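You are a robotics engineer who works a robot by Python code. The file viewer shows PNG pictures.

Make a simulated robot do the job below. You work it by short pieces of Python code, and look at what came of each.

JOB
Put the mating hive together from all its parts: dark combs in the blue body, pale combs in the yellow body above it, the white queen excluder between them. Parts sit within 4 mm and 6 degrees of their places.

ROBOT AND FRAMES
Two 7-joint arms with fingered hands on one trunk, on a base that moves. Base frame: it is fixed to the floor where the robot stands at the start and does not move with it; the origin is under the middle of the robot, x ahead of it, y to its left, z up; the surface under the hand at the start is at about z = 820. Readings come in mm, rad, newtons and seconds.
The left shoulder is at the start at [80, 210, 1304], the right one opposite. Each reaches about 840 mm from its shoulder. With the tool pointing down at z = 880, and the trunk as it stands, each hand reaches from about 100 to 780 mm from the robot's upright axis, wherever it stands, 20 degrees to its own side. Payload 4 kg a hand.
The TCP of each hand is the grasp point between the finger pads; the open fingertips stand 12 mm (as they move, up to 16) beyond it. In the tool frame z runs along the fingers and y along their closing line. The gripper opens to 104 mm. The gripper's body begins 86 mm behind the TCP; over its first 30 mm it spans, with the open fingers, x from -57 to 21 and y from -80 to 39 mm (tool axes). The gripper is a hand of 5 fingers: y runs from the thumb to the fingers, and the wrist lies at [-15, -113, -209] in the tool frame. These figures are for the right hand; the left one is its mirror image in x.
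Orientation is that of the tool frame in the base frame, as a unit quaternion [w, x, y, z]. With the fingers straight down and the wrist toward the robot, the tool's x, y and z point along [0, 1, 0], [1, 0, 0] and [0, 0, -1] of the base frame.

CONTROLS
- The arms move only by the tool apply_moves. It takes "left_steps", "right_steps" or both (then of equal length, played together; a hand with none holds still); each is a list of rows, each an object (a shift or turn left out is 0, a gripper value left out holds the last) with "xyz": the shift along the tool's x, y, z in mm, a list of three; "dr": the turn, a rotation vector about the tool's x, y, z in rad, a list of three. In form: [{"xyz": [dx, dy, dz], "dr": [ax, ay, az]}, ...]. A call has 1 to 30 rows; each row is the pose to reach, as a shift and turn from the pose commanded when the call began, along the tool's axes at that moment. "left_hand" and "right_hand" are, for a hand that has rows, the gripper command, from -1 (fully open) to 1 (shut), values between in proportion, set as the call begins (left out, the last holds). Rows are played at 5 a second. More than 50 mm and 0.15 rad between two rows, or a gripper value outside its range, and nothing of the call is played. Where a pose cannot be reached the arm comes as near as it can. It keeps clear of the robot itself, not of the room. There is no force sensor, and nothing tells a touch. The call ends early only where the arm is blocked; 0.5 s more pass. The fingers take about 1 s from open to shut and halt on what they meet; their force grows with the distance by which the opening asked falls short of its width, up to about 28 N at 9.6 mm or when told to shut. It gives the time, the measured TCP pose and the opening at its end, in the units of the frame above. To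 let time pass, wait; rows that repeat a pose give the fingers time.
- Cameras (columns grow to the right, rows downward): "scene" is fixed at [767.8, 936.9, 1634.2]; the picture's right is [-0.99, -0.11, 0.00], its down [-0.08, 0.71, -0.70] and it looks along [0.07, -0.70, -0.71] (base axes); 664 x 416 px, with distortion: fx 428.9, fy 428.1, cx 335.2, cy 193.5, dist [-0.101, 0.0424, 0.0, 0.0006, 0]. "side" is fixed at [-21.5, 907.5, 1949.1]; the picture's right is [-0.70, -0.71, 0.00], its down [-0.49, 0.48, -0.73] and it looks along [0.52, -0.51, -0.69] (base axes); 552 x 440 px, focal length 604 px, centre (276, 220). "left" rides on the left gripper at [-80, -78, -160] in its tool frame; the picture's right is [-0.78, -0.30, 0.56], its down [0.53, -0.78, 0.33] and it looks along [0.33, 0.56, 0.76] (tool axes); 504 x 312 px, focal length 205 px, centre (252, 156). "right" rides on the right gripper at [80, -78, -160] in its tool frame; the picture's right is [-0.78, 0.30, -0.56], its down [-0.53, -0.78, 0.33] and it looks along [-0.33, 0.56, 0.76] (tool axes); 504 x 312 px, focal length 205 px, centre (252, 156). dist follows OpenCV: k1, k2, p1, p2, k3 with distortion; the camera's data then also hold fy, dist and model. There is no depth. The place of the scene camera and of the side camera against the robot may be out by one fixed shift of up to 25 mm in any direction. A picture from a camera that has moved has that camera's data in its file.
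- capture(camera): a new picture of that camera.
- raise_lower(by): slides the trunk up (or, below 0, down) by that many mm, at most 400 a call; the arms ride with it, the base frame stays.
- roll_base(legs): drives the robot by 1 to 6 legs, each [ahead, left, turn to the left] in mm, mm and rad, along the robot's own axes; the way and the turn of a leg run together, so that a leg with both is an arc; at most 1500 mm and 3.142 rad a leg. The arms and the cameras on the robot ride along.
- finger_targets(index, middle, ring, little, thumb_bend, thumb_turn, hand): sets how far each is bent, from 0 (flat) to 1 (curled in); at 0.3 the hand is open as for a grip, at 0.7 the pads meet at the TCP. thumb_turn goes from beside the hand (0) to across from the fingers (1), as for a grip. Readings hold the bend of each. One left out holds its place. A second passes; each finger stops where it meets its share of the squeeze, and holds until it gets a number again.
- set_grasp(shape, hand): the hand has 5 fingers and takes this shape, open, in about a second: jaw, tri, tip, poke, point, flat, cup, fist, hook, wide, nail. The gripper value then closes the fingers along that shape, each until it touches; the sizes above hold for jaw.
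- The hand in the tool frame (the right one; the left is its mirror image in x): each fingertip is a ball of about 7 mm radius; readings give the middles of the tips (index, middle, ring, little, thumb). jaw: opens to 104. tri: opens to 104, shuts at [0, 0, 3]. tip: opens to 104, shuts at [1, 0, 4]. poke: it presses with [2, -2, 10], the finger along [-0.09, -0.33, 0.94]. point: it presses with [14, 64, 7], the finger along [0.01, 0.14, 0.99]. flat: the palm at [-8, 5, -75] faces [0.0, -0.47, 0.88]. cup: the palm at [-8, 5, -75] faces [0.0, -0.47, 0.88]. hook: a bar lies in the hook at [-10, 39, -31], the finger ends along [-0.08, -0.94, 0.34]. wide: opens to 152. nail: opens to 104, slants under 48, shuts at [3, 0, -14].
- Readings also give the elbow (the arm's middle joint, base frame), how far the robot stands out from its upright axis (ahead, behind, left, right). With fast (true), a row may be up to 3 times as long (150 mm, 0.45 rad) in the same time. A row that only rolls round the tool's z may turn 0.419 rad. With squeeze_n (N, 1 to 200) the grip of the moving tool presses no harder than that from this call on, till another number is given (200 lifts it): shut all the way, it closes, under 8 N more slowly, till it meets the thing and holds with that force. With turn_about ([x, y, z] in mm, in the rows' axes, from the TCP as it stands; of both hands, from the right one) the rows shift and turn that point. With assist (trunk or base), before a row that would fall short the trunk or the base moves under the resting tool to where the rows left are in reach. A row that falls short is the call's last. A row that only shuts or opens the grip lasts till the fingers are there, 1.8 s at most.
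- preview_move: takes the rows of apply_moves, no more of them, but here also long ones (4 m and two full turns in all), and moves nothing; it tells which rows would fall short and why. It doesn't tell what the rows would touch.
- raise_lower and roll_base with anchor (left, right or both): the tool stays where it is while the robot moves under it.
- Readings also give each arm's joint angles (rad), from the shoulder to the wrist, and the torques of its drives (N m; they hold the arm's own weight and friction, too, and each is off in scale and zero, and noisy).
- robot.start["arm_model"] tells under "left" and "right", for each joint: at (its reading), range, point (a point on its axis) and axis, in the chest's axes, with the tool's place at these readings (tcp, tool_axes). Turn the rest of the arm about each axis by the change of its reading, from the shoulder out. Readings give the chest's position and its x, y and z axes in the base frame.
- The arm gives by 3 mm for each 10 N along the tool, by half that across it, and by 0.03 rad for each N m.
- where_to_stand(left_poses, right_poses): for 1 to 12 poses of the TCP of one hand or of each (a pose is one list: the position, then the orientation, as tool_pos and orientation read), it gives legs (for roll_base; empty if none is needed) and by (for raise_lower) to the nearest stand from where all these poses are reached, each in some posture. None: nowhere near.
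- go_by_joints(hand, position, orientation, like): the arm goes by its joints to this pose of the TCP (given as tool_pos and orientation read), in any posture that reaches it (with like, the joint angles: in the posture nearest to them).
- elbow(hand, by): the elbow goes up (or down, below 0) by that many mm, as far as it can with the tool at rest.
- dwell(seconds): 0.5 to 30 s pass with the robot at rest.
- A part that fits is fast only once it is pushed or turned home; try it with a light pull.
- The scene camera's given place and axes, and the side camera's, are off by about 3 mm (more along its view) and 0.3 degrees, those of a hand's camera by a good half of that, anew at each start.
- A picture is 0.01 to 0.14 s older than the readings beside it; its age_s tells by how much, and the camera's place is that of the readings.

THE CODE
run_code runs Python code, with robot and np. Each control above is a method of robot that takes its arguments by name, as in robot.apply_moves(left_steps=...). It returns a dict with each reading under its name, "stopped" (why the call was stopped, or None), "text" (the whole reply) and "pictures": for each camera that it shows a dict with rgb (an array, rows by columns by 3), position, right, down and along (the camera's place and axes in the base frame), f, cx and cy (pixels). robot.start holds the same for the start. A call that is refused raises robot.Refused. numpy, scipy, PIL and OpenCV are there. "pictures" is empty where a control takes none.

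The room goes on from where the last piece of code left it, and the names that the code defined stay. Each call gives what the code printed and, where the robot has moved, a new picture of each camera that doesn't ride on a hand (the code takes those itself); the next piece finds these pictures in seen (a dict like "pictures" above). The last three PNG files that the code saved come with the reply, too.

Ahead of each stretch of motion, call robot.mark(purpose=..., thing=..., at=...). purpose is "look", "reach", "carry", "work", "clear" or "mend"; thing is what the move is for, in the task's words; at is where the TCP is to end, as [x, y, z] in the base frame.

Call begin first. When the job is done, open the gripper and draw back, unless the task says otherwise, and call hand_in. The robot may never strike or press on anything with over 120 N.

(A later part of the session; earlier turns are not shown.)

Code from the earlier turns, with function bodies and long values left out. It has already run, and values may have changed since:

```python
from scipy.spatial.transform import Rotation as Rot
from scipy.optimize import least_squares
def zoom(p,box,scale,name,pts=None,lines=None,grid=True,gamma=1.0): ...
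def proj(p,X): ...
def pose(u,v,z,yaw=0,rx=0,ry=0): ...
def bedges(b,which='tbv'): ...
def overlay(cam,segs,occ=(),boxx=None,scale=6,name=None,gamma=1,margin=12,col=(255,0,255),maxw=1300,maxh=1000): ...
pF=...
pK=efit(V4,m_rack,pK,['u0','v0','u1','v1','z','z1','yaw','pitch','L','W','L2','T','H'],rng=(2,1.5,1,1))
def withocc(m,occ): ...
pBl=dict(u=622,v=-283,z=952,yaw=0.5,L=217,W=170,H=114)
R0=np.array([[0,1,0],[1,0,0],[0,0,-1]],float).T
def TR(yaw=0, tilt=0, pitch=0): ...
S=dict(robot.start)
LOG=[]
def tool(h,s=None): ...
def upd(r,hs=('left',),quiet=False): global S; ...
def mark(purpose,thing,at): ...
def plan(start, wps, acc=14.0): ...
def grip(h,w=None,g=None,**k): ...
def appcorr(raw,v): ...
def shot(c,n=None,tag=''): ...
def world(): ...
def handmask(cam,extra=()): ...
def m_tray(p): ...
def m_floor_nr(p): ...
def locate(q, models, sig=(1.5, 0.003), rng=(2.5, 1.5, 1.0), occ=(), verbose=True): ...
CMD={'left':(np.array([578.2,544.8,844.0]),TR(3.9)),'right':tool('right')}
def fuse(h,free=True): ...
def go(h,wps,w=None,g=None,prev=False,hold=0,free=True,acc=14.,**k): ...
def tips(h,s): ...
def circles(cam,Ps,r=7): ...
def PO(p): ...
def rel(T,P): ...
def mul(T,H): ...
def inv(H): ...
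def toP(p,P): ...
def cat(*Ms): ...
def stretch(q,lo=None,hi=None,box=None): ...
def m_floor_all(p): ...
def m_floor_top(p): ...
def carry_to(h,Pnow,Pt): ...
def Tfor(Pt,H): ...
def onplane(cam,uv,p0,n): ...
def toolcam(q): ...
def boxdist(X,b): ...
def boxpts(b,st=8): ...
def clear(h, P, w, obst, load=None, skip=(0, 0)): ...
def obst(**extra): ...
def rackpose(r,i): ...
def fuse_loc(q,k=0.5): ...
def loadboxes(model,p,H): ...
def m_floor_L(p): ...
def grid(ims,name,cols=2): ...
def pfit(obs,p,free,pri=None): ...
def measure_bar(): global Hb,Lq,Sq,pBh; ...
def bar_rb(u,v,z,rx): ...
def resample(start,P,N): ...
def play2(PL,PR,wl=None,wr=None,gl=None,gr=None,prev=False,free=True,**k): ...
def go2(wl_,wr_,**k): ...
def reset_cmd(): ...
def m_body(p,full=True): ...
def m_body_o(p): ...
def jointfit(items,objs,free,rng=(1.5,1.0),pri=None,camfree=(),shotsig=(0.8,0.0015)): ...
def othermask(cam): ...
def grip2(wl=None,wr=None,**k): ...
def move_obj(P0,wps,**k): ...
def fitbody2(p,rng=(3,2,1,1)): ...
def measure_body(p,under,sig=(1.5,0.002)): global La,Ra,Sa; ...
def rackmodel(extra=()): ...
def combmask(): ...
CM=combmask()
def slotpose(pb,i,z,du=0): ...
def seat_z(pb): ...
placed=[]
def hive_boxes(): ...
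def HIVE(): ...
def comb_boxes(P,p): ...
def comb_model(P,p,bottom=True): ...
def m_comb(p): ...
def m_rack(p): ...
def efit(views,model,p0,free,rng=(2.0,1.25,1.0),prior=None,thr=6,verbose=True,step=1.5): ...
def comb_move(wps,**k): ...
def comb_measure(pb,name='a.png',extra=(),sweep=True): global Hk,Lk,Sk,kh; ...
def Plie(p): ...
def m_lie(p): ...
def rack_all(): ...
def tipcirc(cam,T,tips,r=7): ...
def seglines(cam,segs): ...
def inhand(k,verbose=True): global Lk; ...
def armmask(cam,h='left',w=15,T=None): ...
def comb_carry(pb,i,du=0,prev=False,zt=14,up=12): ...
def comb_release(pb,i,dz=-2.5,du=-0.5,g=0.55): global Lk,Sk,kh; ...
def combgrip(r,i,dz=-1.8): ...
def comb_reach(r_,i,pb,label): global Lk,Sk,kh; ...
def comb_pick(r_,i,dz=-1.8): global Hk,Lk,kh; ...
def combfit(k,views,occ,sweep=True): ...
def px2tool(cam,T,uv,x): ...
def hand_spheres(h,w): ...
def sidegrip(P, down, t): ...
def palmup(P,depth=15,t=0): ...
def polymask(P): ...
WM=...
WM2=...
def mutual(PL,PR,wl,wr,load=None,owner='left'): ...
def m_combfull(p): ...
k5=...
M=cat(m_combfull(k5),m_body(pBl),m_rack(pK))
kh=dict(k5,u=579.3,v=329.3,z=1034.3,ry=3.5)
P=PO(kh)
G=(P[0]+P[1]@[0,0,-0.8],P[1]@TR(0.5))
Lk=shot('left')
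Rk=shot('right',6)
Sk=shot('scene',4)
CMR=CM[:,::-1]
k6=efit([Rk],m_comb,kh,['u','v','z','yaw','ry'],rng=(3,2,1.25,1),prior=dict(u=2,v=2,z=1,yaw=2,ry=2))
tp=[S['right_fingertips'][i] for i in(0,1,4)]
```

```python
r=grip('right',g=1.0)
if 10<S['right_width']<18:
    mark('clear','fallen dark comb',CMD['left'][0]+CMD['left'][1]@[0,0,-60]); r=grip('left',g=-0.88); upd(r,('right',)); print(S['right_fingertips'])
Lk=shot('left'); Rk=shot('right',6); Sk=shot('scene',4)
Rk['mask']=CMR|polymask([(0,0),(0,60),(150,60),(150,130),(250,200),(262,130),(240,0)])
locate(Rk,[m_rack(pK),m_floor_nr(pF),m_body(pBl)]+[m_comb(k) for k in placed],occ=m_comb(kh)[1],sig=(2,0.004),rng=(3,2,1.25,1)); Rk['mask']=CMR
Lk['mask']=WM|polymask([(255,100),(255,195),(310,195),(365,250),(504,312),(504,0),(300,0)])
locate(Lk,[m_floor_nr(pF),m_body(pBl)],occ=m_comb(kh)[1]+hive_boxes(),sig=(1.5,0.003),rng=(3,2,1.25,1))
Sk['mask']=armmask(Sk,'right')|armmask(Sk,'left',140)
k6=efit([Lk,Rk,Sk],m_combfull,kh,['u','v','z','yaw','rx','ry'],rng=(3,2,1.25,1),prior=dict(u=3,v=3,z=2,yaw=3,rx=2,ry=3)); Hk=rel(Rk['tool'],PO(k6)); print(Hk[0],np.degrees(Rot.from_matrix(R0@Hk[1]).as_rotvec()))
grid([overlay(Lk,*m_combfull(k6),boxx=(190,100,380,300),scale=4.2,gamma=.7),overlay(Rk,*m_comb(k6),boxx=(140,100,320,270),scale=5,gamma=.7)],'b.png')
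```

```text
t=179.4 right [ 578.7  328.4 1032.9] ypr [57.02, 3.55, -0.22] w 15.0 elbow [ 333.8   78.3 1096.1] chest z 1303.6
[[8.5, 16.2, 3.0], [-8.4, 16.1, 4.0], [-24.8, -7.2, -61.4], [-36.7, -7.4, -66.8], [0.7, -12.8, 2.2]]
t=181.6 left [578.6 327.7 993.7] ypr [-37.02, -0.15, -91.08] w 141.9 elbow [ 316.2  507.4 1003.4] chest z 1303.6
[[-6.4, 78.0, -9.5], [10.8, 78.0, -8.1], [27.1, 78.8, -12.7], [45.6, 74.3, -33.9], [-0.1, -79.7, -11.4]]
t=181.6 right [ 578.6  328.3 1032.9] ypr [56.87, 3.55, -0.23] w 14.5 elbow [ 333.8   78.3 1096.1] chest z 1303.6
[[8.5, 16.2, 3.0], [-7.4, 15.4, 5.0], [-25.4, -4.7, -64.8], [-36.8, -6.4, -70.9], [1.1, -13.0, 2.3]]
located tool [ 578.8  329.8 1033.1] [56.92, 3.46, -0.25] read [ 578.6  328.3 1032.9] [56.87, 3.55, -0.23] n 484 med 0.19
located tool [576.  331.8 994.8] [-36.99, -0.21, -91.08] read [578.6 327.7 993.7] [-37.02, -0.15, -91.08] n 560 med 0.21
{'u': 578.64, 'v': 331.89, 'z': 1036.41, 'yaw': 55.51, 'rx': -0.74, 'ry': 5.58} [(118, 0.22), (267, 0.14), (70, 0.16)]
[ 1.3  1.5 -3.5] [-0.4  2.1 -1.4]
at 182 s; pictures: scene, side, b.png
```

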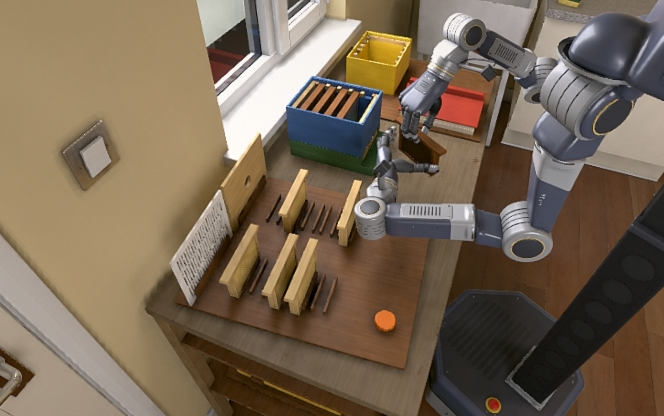

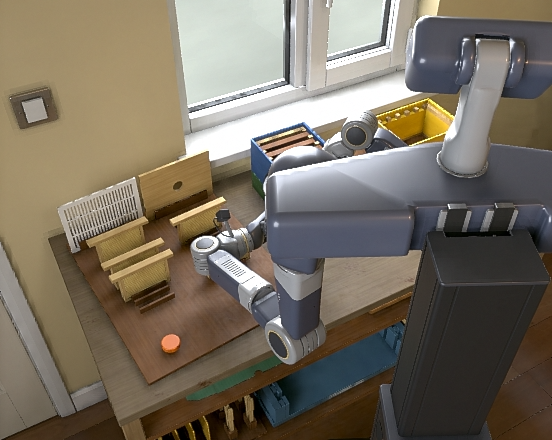

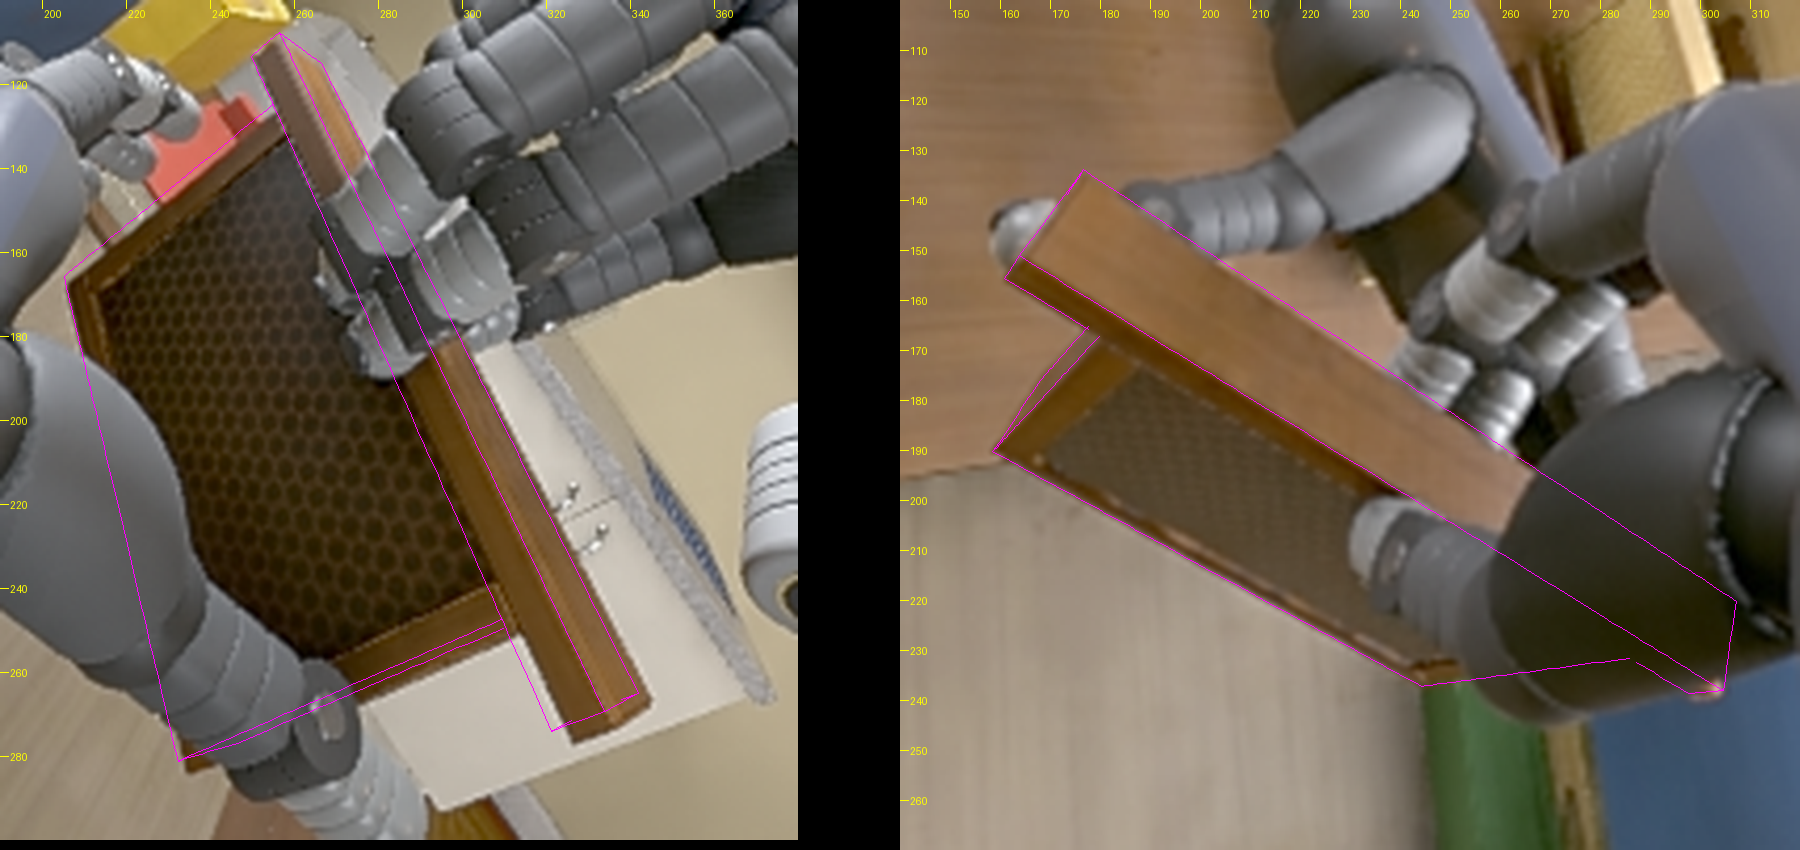

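```python
Hk=(np.array([1.0,1.6,-2.3]),R0.T@Rot.from_rotvec(np.radians([-0.2,1.3,-0.8])).as_matrix()); fuse_loc(Rk,0.3)
c,Rc=CMD['right']; T0=Tfor(slotpose(pBl,0,pBl['z']+100,2),Hk); T1=Tfor(slotpose(pBl,0,pBl['z']+14,1.5),Hk); top=T0[0][2]+28
wr=[(c+[0,0,30],Rc,12,10),(np.array([c[0]+20,c[1]-20,top]),Rc,30,45),(np.array([T0[0][0],T0[0][1],top]),T0[1],36,26),(*T0,18,5),(*T1,20)]
cl,Rl=CMD['left']; Eh=(np.array([895,713,1045.]),TR(5))
wl=[(cl+Rl@[0,0,-55],Rl,18,25),(np.array([720,560,1080.]),Rl@Rot.from_rotvec(0.55*Rot.from_matrix(Rl.T@Eh[1]).as_rotvec()).as_matrix(),42,60),(*Eh,42)]
PLp=plan(CMD['left'],wl); PRp=plan(CMD['right'],wr); print(len(PLp),len(PRp)); N=max(len(PLp),len(PRp))
PLp=resample(CMD['left'],PLp,N); PRp=resample(CMD['right'],PRp,N)
ld=list(comb_boxes(Hk,pK))
clear('left',PLp,120,obst(**HIVE())); clear('right',PRp,15,obst(**HIVE()),load=ld); mutual(PLp,PRp,130,15,ld,'right'); play2(PLp,PRp,prev=True);
```

```text
18 20
20 rows; clearance: {('wall', 'hand'): (29.2, 19), ('rack', 'hand'): (18.5, 1)}
20 rows; clearance: {('floor', 'load'): (42.3, 19), ('blue', 'hand'): (10.7, 19), ('blue', 'load'): (5.5, 19), ('combs', 'hand'): (17.8, 19), ('combs', 'load'): (14.5, 15.5)}
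hand-hand [ 45.  61.  75.  91. 107. 119. 140. 164. 193. 226. 263. 290. 294. 297. 301. 307. 315. 323. 330. 333.] other hand-load [  4.   8.  22.  50.  83. 107. 125. 142. 165. 187. 214. 247. 284. 318. 349. 360. 365. 372. 379. 383.]
20 rows; every row is in reach
left fingertips at the last pose, as now bent (base frame): [[1129.0, 424.0, 1055.0], [1133.0, 440.0, 1054.0], [1136.0, 456.0, 1058.0], [1135.0, 475.0, 1079.0], [975.0, 459.0, 1056.0]]
right fingertips at the last pose, as now bent (base frame): [[809.0, -11.0, 1001.0], [804.0, -25.0, 1000.0], [779.0, -37.0, 1068.0], [775.0, -48.0, 1074.0], [779.0, -10.0, 1001.0]]
at 182 s; pictures: scene, side
```

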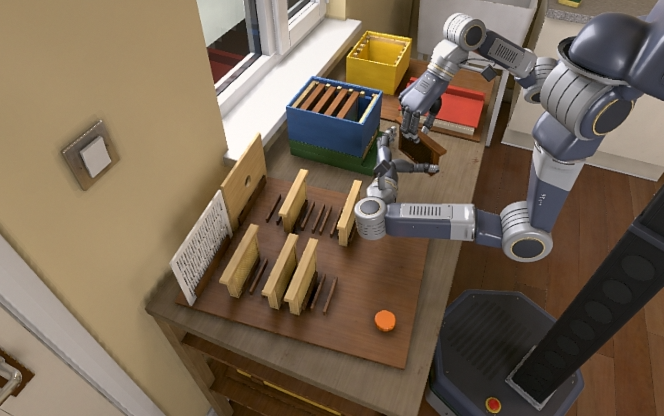

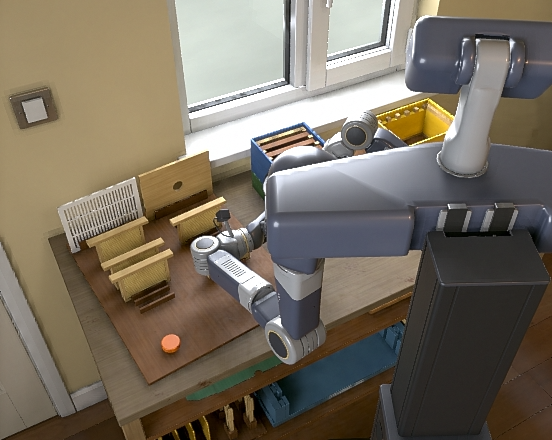

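```python
wl[0]=(cl+Rl@[0,0,-55]+[0,0,14],Rl,18,25); wl[1]=(np.array([715,555,1090.]),)+wl[1][1:]
PLp=resample(CMD['left'],plan(CMD['left'],wl),N); clear('left',PLp,120,obst(**HIVE())); mutual(PLp,PRp,130,15,ld,'right')
mark('carry','dark comb',Tfor(slotpose(pBl,0,seat_z(pBl)+10),Hk)[0]); r=play2(PLp,PRp); print(S['right_fingertips'])
def comb_measure(pb,name='a.png',extra=(),sweep=True,h='left'):
    global kh,Hk,Lk,Sk
    Lk=shot(h,8); Lk['mask']=CM if h=='left' else CMR; Sk=shot('scene'); Sk['w']=0.8
    kh=toP(kh,mul(tool(h),Hk)); U=[m_body(pb)]+[m_comb(k) for k in placed if abs(k['z']-pb['z'])<50]+list(extra)
    locate(Lk,[m_body(pb)]+list(extra),occ=m_comb(kh)[1]+hive_boxes(),sig=(1.5,0.002),rng=(3,2,1,1))
    kh=toP(kh,mul(Lk['tool'],Hk)); Sk['mask']=armmask(Sk,h,15,Lk['tool'])
    kh=combfit(kh,[Lk,Sk],cat(*U)[1],sweep); Hk=rel(Lk['tool'],PO(kh))
    M=cat(m_comb(kh),*U)
    grid([overlay(Lk,*M,boxx=(190,100,400,290) if h=='left' else (104,100,314,290),scale=4.6,gamma=.75),overlay(Sk,*M,gamma=.8,maxw=900,maxh=870)],name)
    print('cmd',CMD[h][0],'tq',S[h+'_joint torques'],'w',S[h+'_width'],'in hand',Hk[0])
def comb_move(wps,h='left',**k):
    H=rel(CMD[h],PO(kh)); return go(h,[(*Tfor(w[0],H),*w[1:]) for w in wps],free=False,**k)
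comb_measure(pBl,h='right')
```

```text
20 rows; clearance: {('wall', 'hand'): (29.2, 19), ('rack', 'hand'): (23.4, 1)}
hand-hand [ 44.  56.  68.  80.  94. 107. 129. 154. 184. 217. 255. 285. 289. 293. 298. 305. 314. 323. 330. 333.] other hand-load [  4.   7.  19.  47.  78. 102. 120. 136. 156. 178. 206. 239. 277. 313. 345. 360. 365. 372. 379. 383.]
t=186.6 left [ 891.3  713.  1045.1] ypr [4.83, -0.1, -0.23] w 141.9 elbow [ 498.3  680.1 1143.6] chest z 1303.2
t=186.6 right [ 770.   201.  1014.5] ypr [0.91, -2.63, -0.15] w 13.8 elbow [ 372.4   83.7 1138.1] chest z 1303.2
time_s: 186.6
left_tool_pos: [1051.0, 445.2, 1045.1]
left_orientation: [0.002, 0.771, 0.637, -0.001]
left_width: 141.9
left_shape: wide
left_bend: [0.17, 0.19, 0.16, 0.04, 0.0, 1.0]
left_fingertips: [[-6.4, 78.0, -9.5], [10.8, 78.0, -8.1], [27.1, 78.8, -12.7], [45.6, 74.3, -33.9], [-0.1, -79.7, -11.4]]
left_joint angles: [1.232, 1.061, -0.663, 0.998, 0.663, -1.244, -0.091]
left_joint torques: [-0.29, 15.21, 3.83, 6.3, 0.03, 0.85, 0.03]
left_elbow: [663.7, 519.9, 1143.6]
right_tool_pos: [795.7, -14.9, 1014.5]
right_orientation: [0.019, 0.792, 0.61, 0.013]
right_width: 13.8
right_shape: tri
right_bend: [0.68, 0.63, 1.0, 1.0, 0.65, 1.0]
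right_fingertips: [[7.9, 12.0, 2.4], [-16.0, 14.5, 3.7], [-24.2, -3.9, -65.5], [-36.8, -6.4, -70.9], [-10.3, -10.1, 1.1]]
right_joint angles: [-0.354, 1.045, -0.6, 0.853, 0.305, -1.119, 0.333]
right_joint torques: [-1.18, 3.61, -0.87, -2.06, 0.68, -1.44, 0.05]
right_elbow: [381.2, -20.2, 1138.1]
left joints allow a turn about the tool's z of: [0.873, -1.745]
right joints allow a turn about the tool's z of: [1.047, -1.047]
trunk travel left (down, up): [-679.0, 161.0]
robot x, y, heading: [238.9, 293.3, -0.755]
stands out: [673.0, 270.0, 753.0, 291.0]
chest position: [241.9, 295.3, 1303.2]
chest axes: [[0.7286, -0.685, -0.0006], [0.685, 0.7286, -0.0014], [0.0014, 0.0006, 1.0]]
[[7.9, 12.0, 2.4], [-16.0, 14.5, 3.7], [-24.2, -3.9, -65.5], [-36.8, -6.4, -70.9], [-10.3, -10.1, 1.1]]
located tool [ 769.4  201.9 1015.4] [1.21, -2.56, -0.17] read [ 770.   201.  1014.5] [0.91, -2.63, -0.15] n 601 med 0.12
comb {'u': 768.56, 'v': 205.08, 'z': 1017.75, 'yaw': -0.14, 'rx': -0.91, 'ry': -1.44} score [72.  5.]
cmd [766.9 200.9 999.7] tq [-1.18, 3.61, -0.87, -2.06, 0.68, -1.44, 0.05] w 13.8 in hand [ 3.2 -0.6 -2.4]
at 187 s; pictures: scene, side, a.png
```

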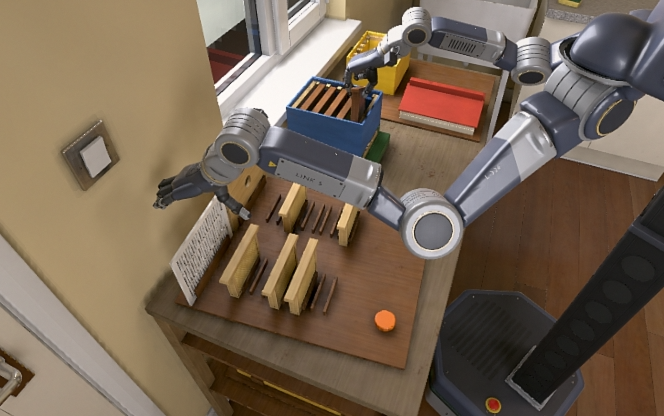

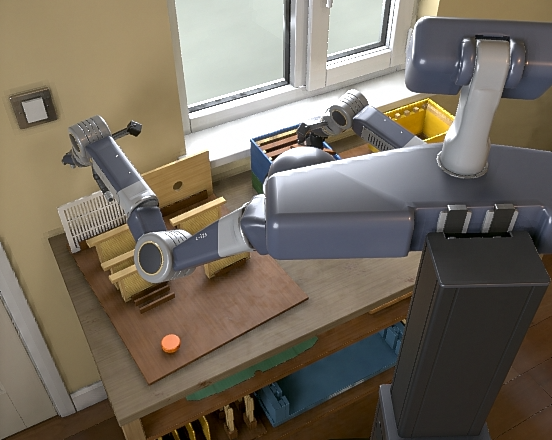

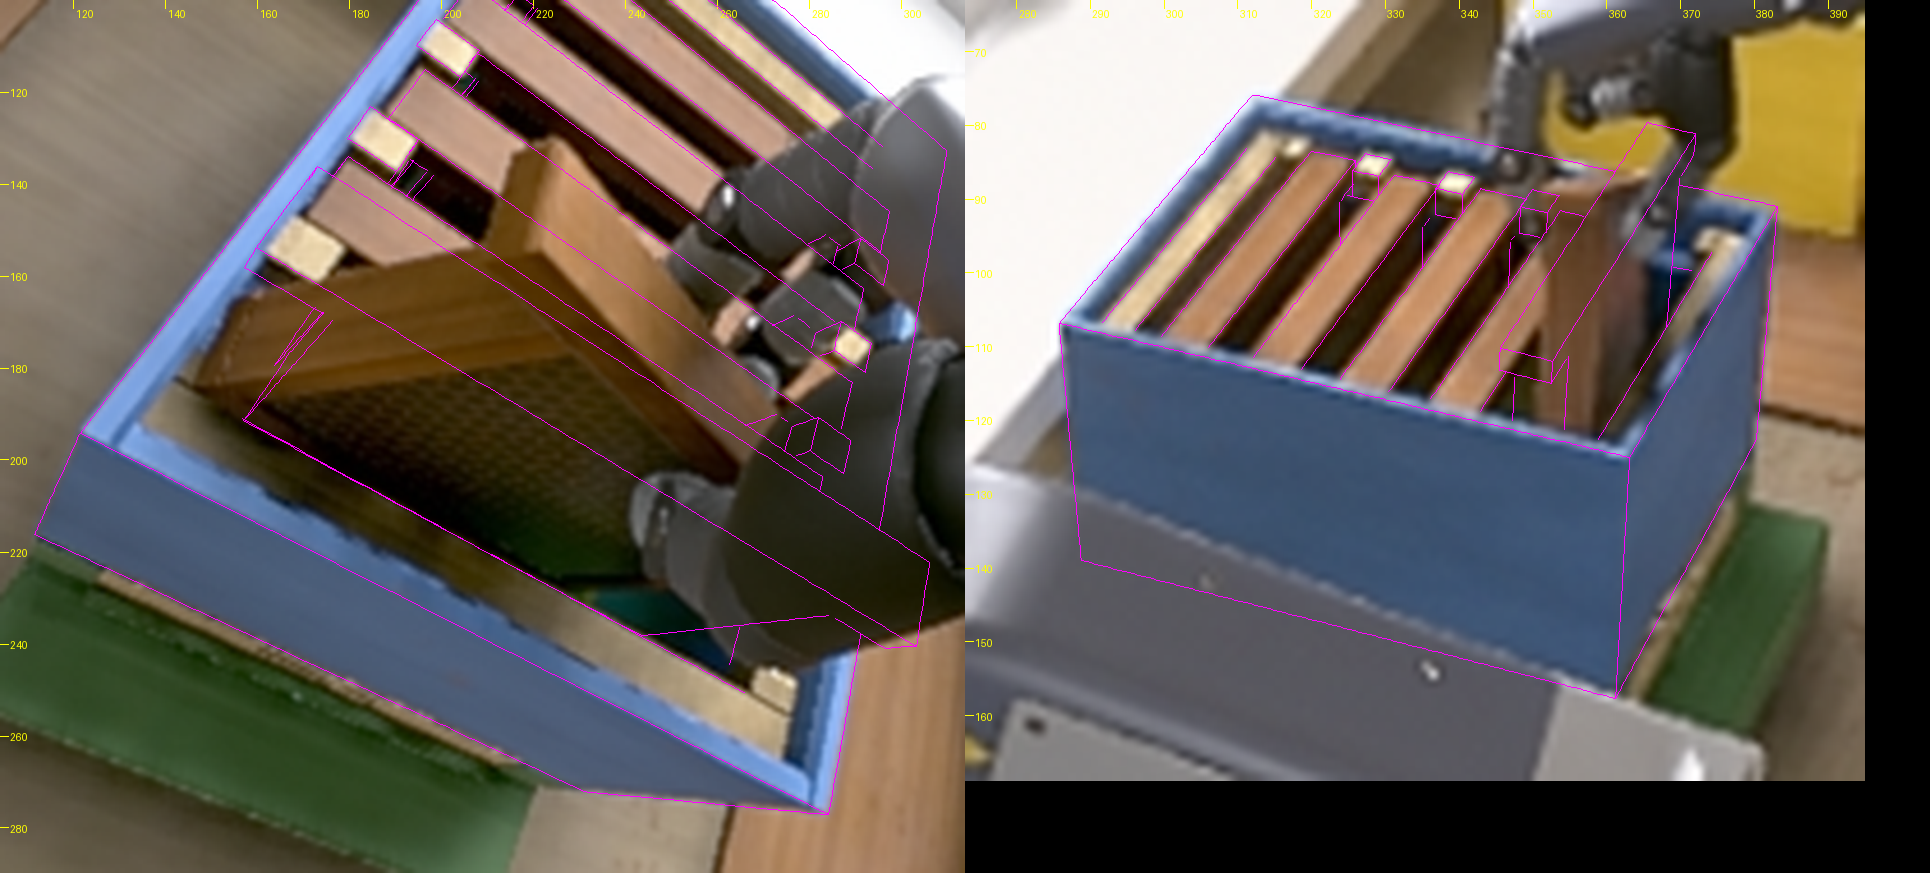

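```python
Rk=Lk; Sk=shot('scene',6); Sd=shot('side',4)
grid([zoom(Rk,(110,90,320,290),4.5,None,gamma=.6),zoom(Sk,(330,60,395,130),13,None,gamma=.6)],'a.png')
obs={(1,1,0):(222.5,131),(-1,1,0):(221.5,155),(1,1,1):(215,133),(-1,1,1):(210,153.5)}
def cpt(key): return np.array([key[0]*9.3,key[1]*77.1,-9.3*key[2]])
pts3=[cpt(k_) for k_ in obs]+[np.array([-9.5,60,-87.2]),np.array([9.5,60,-87.2]),np.array([-9.5,60,-9.3])]; pts2=list(obs.values())+[(147,184),(154.5,164),(213,162)]
def rs(x):
    P=pose(*x); return np.r_[(proj(Rk,np.array(pts3)@P[1].T+P[0])-np.array(pts2)).ravel(),(x[0]-769)/3,(x[3])/3,x[5]/3]
s_=least_squares(rs,[769,190,1015,0,35,0]); print(s_.x,s_.fun.round(1)); kj=dict(zip(['u','v','z','yaw','rx','ry'],s_.x))
M=cat(m_combfull(kj),m_body(pBl),*[m_comb(k) for k in placed])
grid([overlay(Rk,*M,boxx=(110,90,320,290),scale=4.5,gamma=.6),overlay(Sk,*M,boxx=(330,60,395,130),scale=13,gamma=.6)],'b.png')
```

```text
[ 778.7  186.2 1014.2    7.1   29.9    7.4] [ 1.5  1.  -2.9 -4.6 -1.4  1.7 -2.7 -0.6 -1.1 -2.8  0.2  0.7  6.5  5.5  3.2  2.4  2.5]
at 187 s; pictures: a.png, b.png
```

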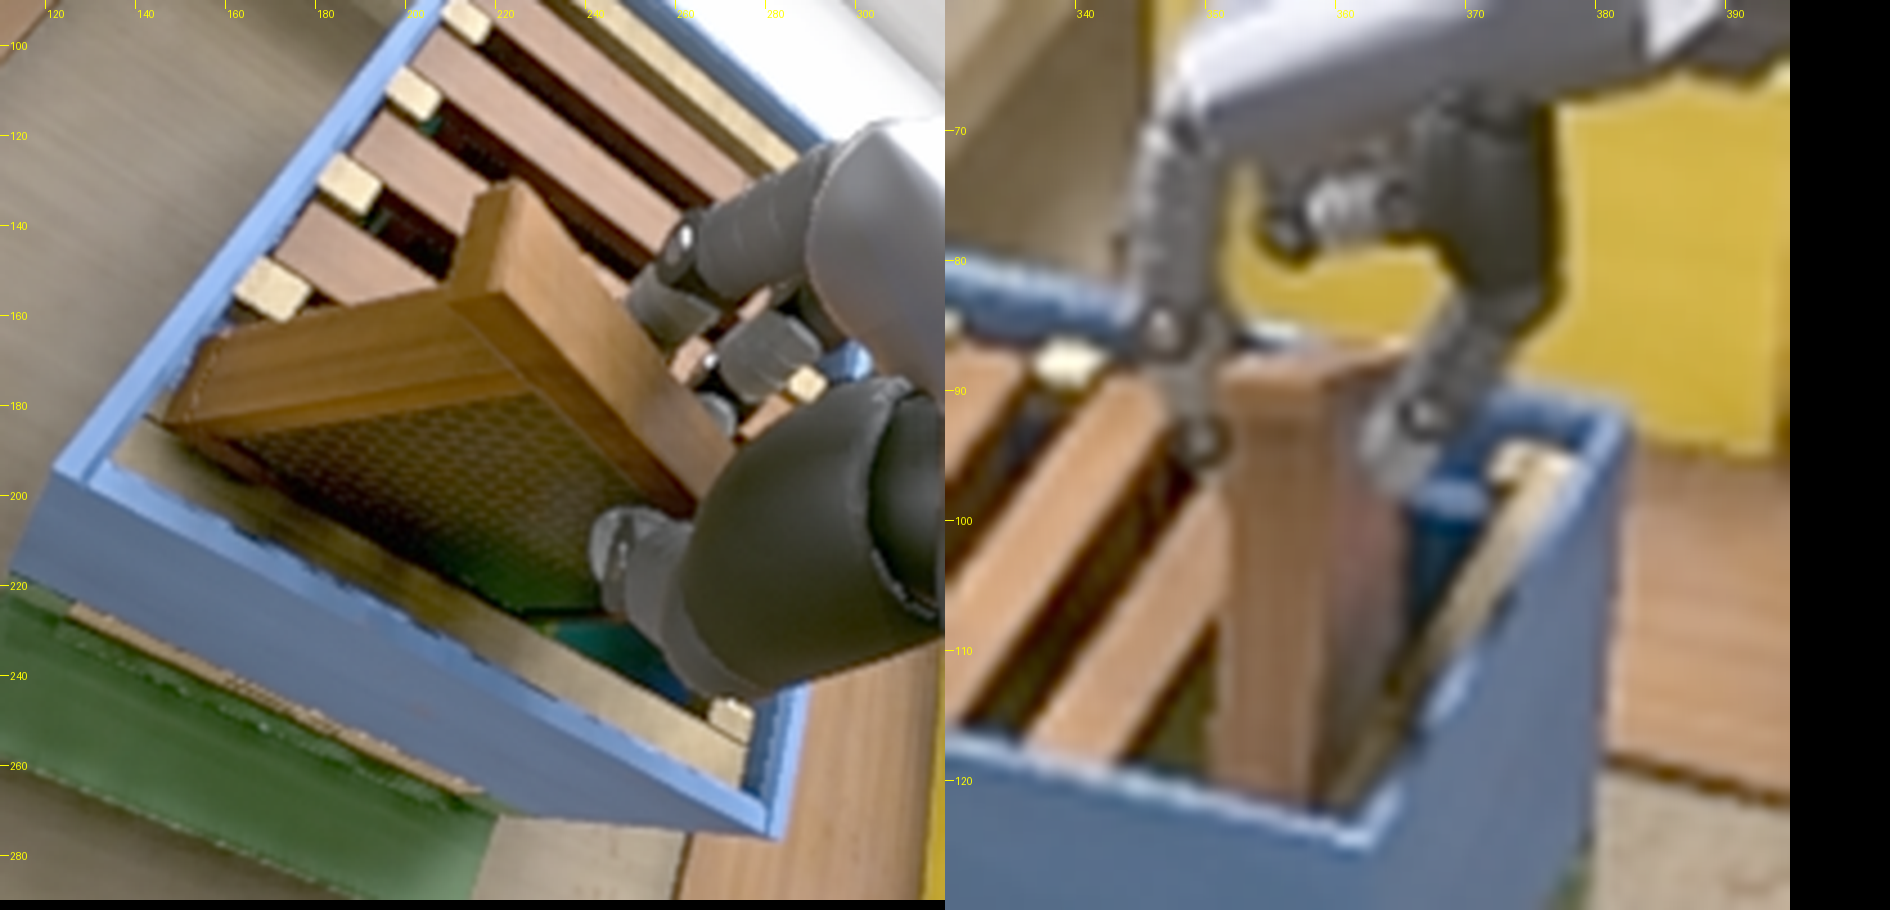

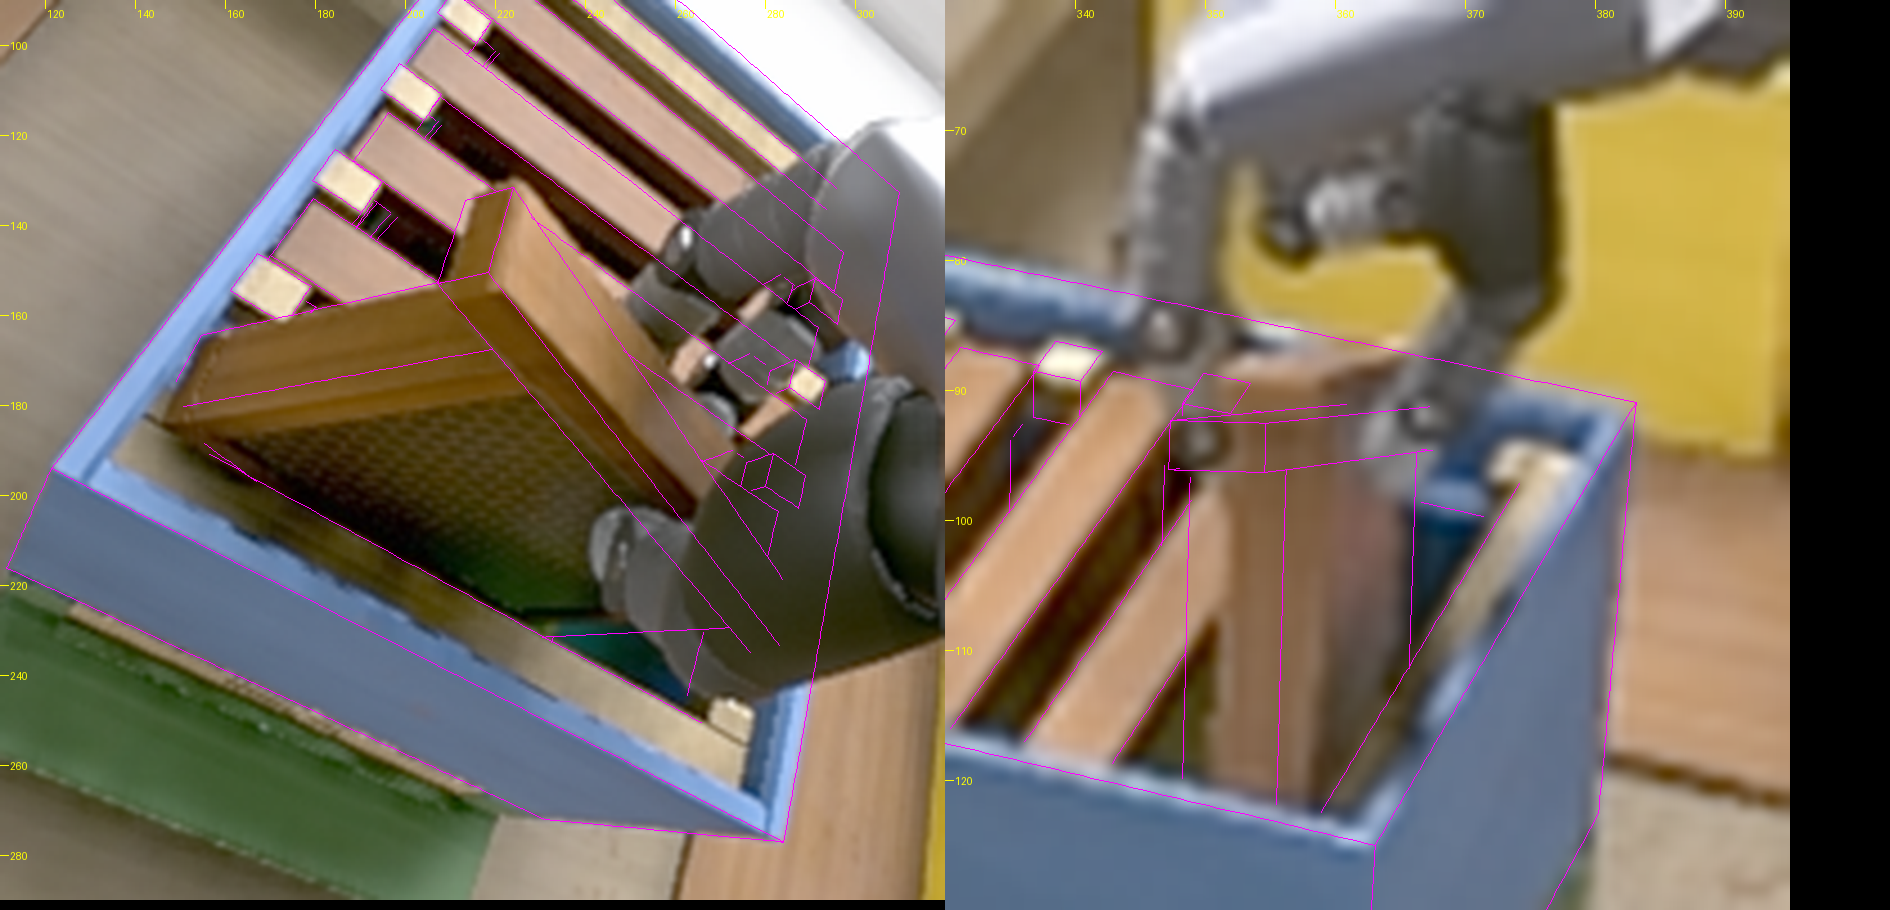

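```python
obs={(1,1,0):(223.7,129.8),(-1,1,0):(221.5,155),(1,1,1):(215.5,132.5),(-1,1,1):(210,157)}
pts3=np.array([cpt(k_) for k_ in obs]+[np.array([-9.5,60,-87.2]),np.array([9.5,60,-87.2])]); pts2=np.array(list(obs.values())+[(146.8,184.3),(155,164.5)])
sp3=np.array([cpt((1,1,0)),cpt((-1,1,0))]); sp2=np.array([(351.3,88.8),(359,89.5)])
def rs(x):
    P=pose(*x); return np.r_[(proj(Rk,pts3@P[1].T+P[0])-pts2).ravel(),(proj(Sk,sp3@P[1].T+P[0])-sp2).ravel()*2,(x[0]-769)/3,(x[3])/4,x[5]/4]
s_=least_squares(rs,[769,190,1015,0,35,0]); print(s_.x,s_.fun.round(1)); kj=dict(zip(['u','v','z','yaw','rx','ry'],s_.x))
Rk['mask']=CMR; Sk['mask']=armmask(Sk,'right',15,Rk['tool']); U=[m_body(pBl)]+[m_comb(k) for k in placed]
kj=efit([Rk,Sk],withocc(m_combfull,cat(*U)[1]),kj,['u','v','z','yaw','rx','ry'],rng=(2,1.25,1),prior=dict(u=2,v=2,z=2,yaw=2,rx=2,ry=2))
M=cat(m_combfull(kj),*U); P=PO(kj)
for n,x in[('L bottom',(0,60,-87.2)),('R bottom',(0,-60,-87.2)),('R ear low',(0,-77,-9.3)),('R ear top',(0,-77,0)),('L ear',(0,77,0))]: print(n,P[0]+P[1]@x)
print([rel(P,(Rk['tool'][0]+Rk['tool'][1]@S['right_fingertips'][i],np.eye(3)))[0] for i in(0,1,4)])
grid([overlay(Rk,*M,boxx=(110,90,320,290),scale=4.5,gamma=.6),overlay(Sk,*M,boxx=(330,60,395,130),scale=13,gamma=.6)],'b.png')
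```

```text
[ 775.2  187.2 1030.6   10.6   27.9    3.1] [ 2.5  1.1 -0.9 -1.2 -0.8  1.5 -1.7 -0.5 -0.1 -0.5  0.2  0.4  0.1 -0.7 -0.4 -1.1  2.1  2.6  0.8]
{'u': 775.32, 'v': 187.36, 'z': 1030.85, 'yaw': 11.5, 'rx': 28.56, 'ry': 3.24} [(228, 0.13), (43, 0.4)]
L bottom [753.9 279.3 983. ]
R bottom [771.7 175.4 925.7]
R ear low [785.4 124.9 985.9]
R ear top [786.8 120.7 994.1]
L ear [ 763.9  254.  1067.6]
[array([ 11.3,  10.5, -24.8]), array([  9.7, -11.1, -14.4]), array([-13.7,  -2.3, -19.1])]
at 187 s; pictures: b.png
```

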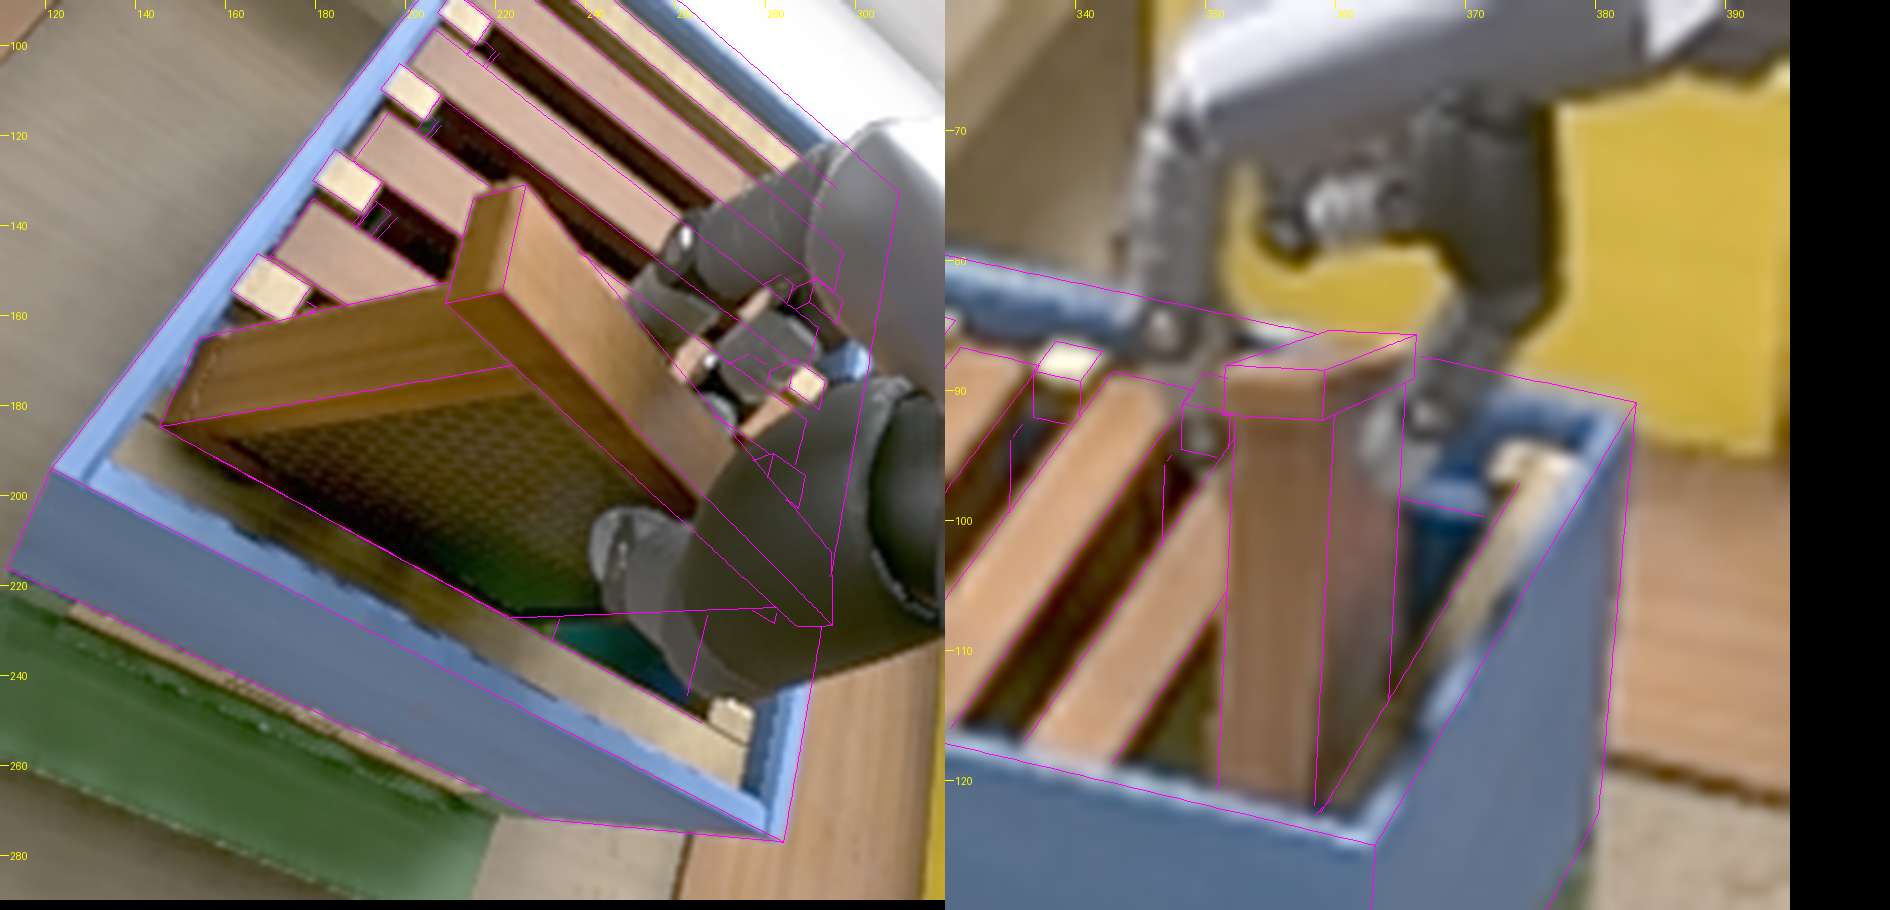

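```python
Hk=rel(Rk['tool'],PO(kj)); kh=dict(kj); c,Rc=CMD['right']; mark('mend','dark comb',c+[2,0,30])
r=go('right',[(c+[2,0,30],Rc,8)],free=False); print(S['right_fingertips'],S['right_joint torques'])
def meas_free(h,pb,k0,name='b.png',starts=((0,0,0),)):
    global kh,Hk,Lk,Sk
    Lk=shot(h,8); Lk['mask']=CM if h=='left' else CMR; Sk=shot('scene',5); U=[m_body(pb)]+[m_comb(k) for k in placed if abs(k['z']-pb['z'])<50]
    k=toP(k0,mul(tool(h),Hk)); locate(Lk,U,occ=m_comb(k)[1],sig=(1.5,0.002),rng=(3,2,1,1)); k=toP(k0,mul(Lk['tool'],Hk)); Sk['mask']=armmask(Sk,h,15,Lk['tool'])
    kh=efit([Lk,Sk],withocc(m_combfull,cat(*U)[1]),k,['u','v','z','yaw','rx','ry'],rng=(4,3,2,1.25,1),prior=dict(u=3,v=3,z=3,yaw=3,rx=3,ry=3))
    Hk=rel(Lk['tool'],PO(kh)); M=cat(m_combfull(kh),*U); P=PO(kh)
    print('tips in comb',[rel(P,(Lk['tool'][0]+Lk['tool'][1]@S[h+'_fingertips'][i],np.eye(3)))[0] for i in(0,1,4)])
    grid([overlay(Lk,*M,boxx=(110,90,320,290) if h=='right' else (190,90,400,290),scale=4.5,gamma=.6),overlay(Sk,*M,boxx=(325,55,395,130),scale=12,gamma=.6)],name)
meas_free('right',pBl,kh)
```

```text
t=188.7 right [ 768.2  200.4 1032.9] ypr [0.75, -1.63, 0.05] w 12.0 elbow [ 378.4   82.5 1144.8] chest z 1303.6
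[[7.6, 12.7, 2.8], [-12.1, 14.4, 4.7], [-24.2, -3.9, -65.5], [-36.8, -6.4, -70.9], [-7.2, -12.7, 0.9]] [0.27, 12.97, 1.51, 7.52, -0.31, 0.81, 0.03]
located tool [ 768.4  201.7 1033.4] [1.13, -1.51, 0.09] read [ 768.2  200.4 1032.9] [0.75, -1.63, 0.05] n 825 med 0.15
{'u': 770.84, 'v': 192.27, 'z': 1052.4, 'yaw': 12.46, 'rx': 32.09, 'ry': 4.64} [(178, 0.22), (21, 0.22)]
tips in comb [array([ 15.3,   1.7, -25. ]), array([ 13.4, -16. , -16.3]), array([-12.5,  -6.9, -20.8])]
at 189 s; pictures: scene, side, b.png
```

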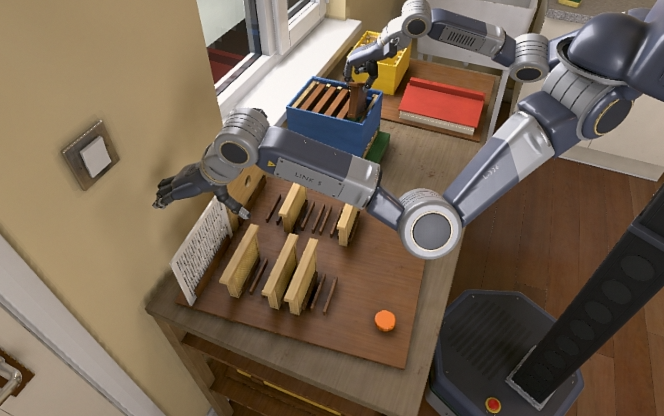

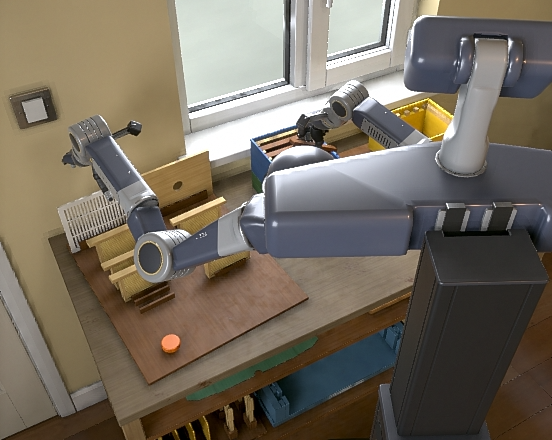

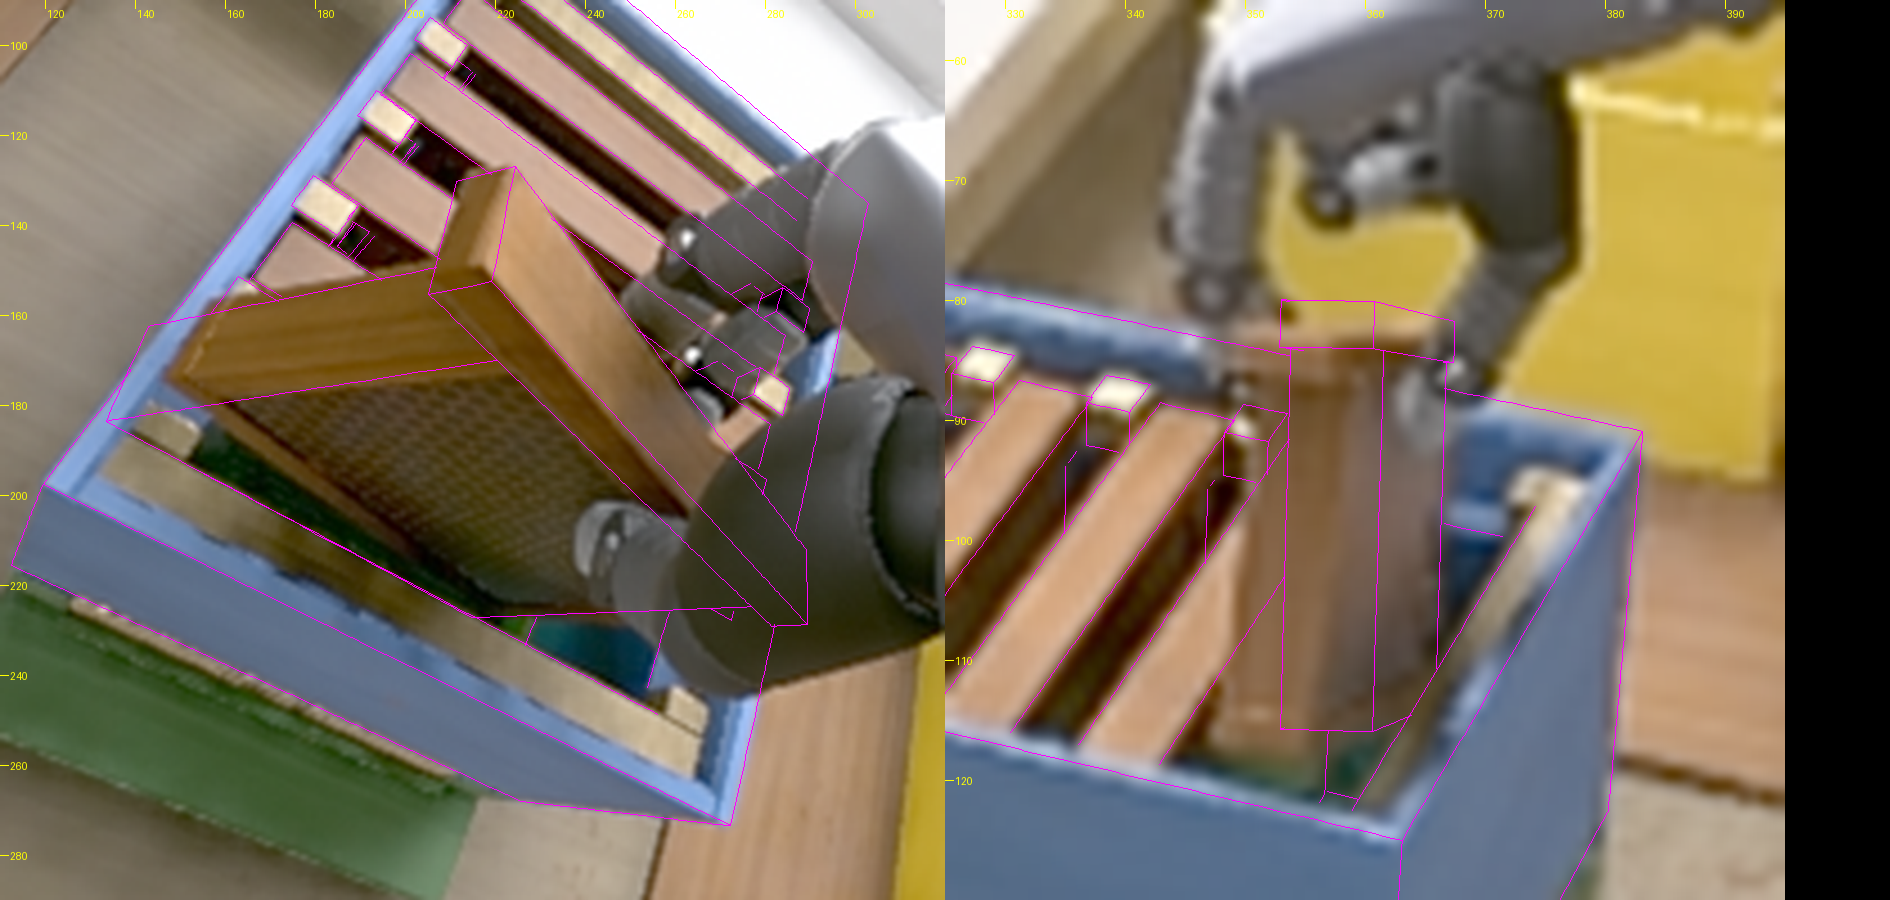

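```python
grid([zoom(Lk,(130,110,290,250),6,None,gamma=.55),zoom(Sk,(335,70,380,125),15,None,gamma=.6)],'a.png')
```

```text
at 189 s; pictures: a.png
```

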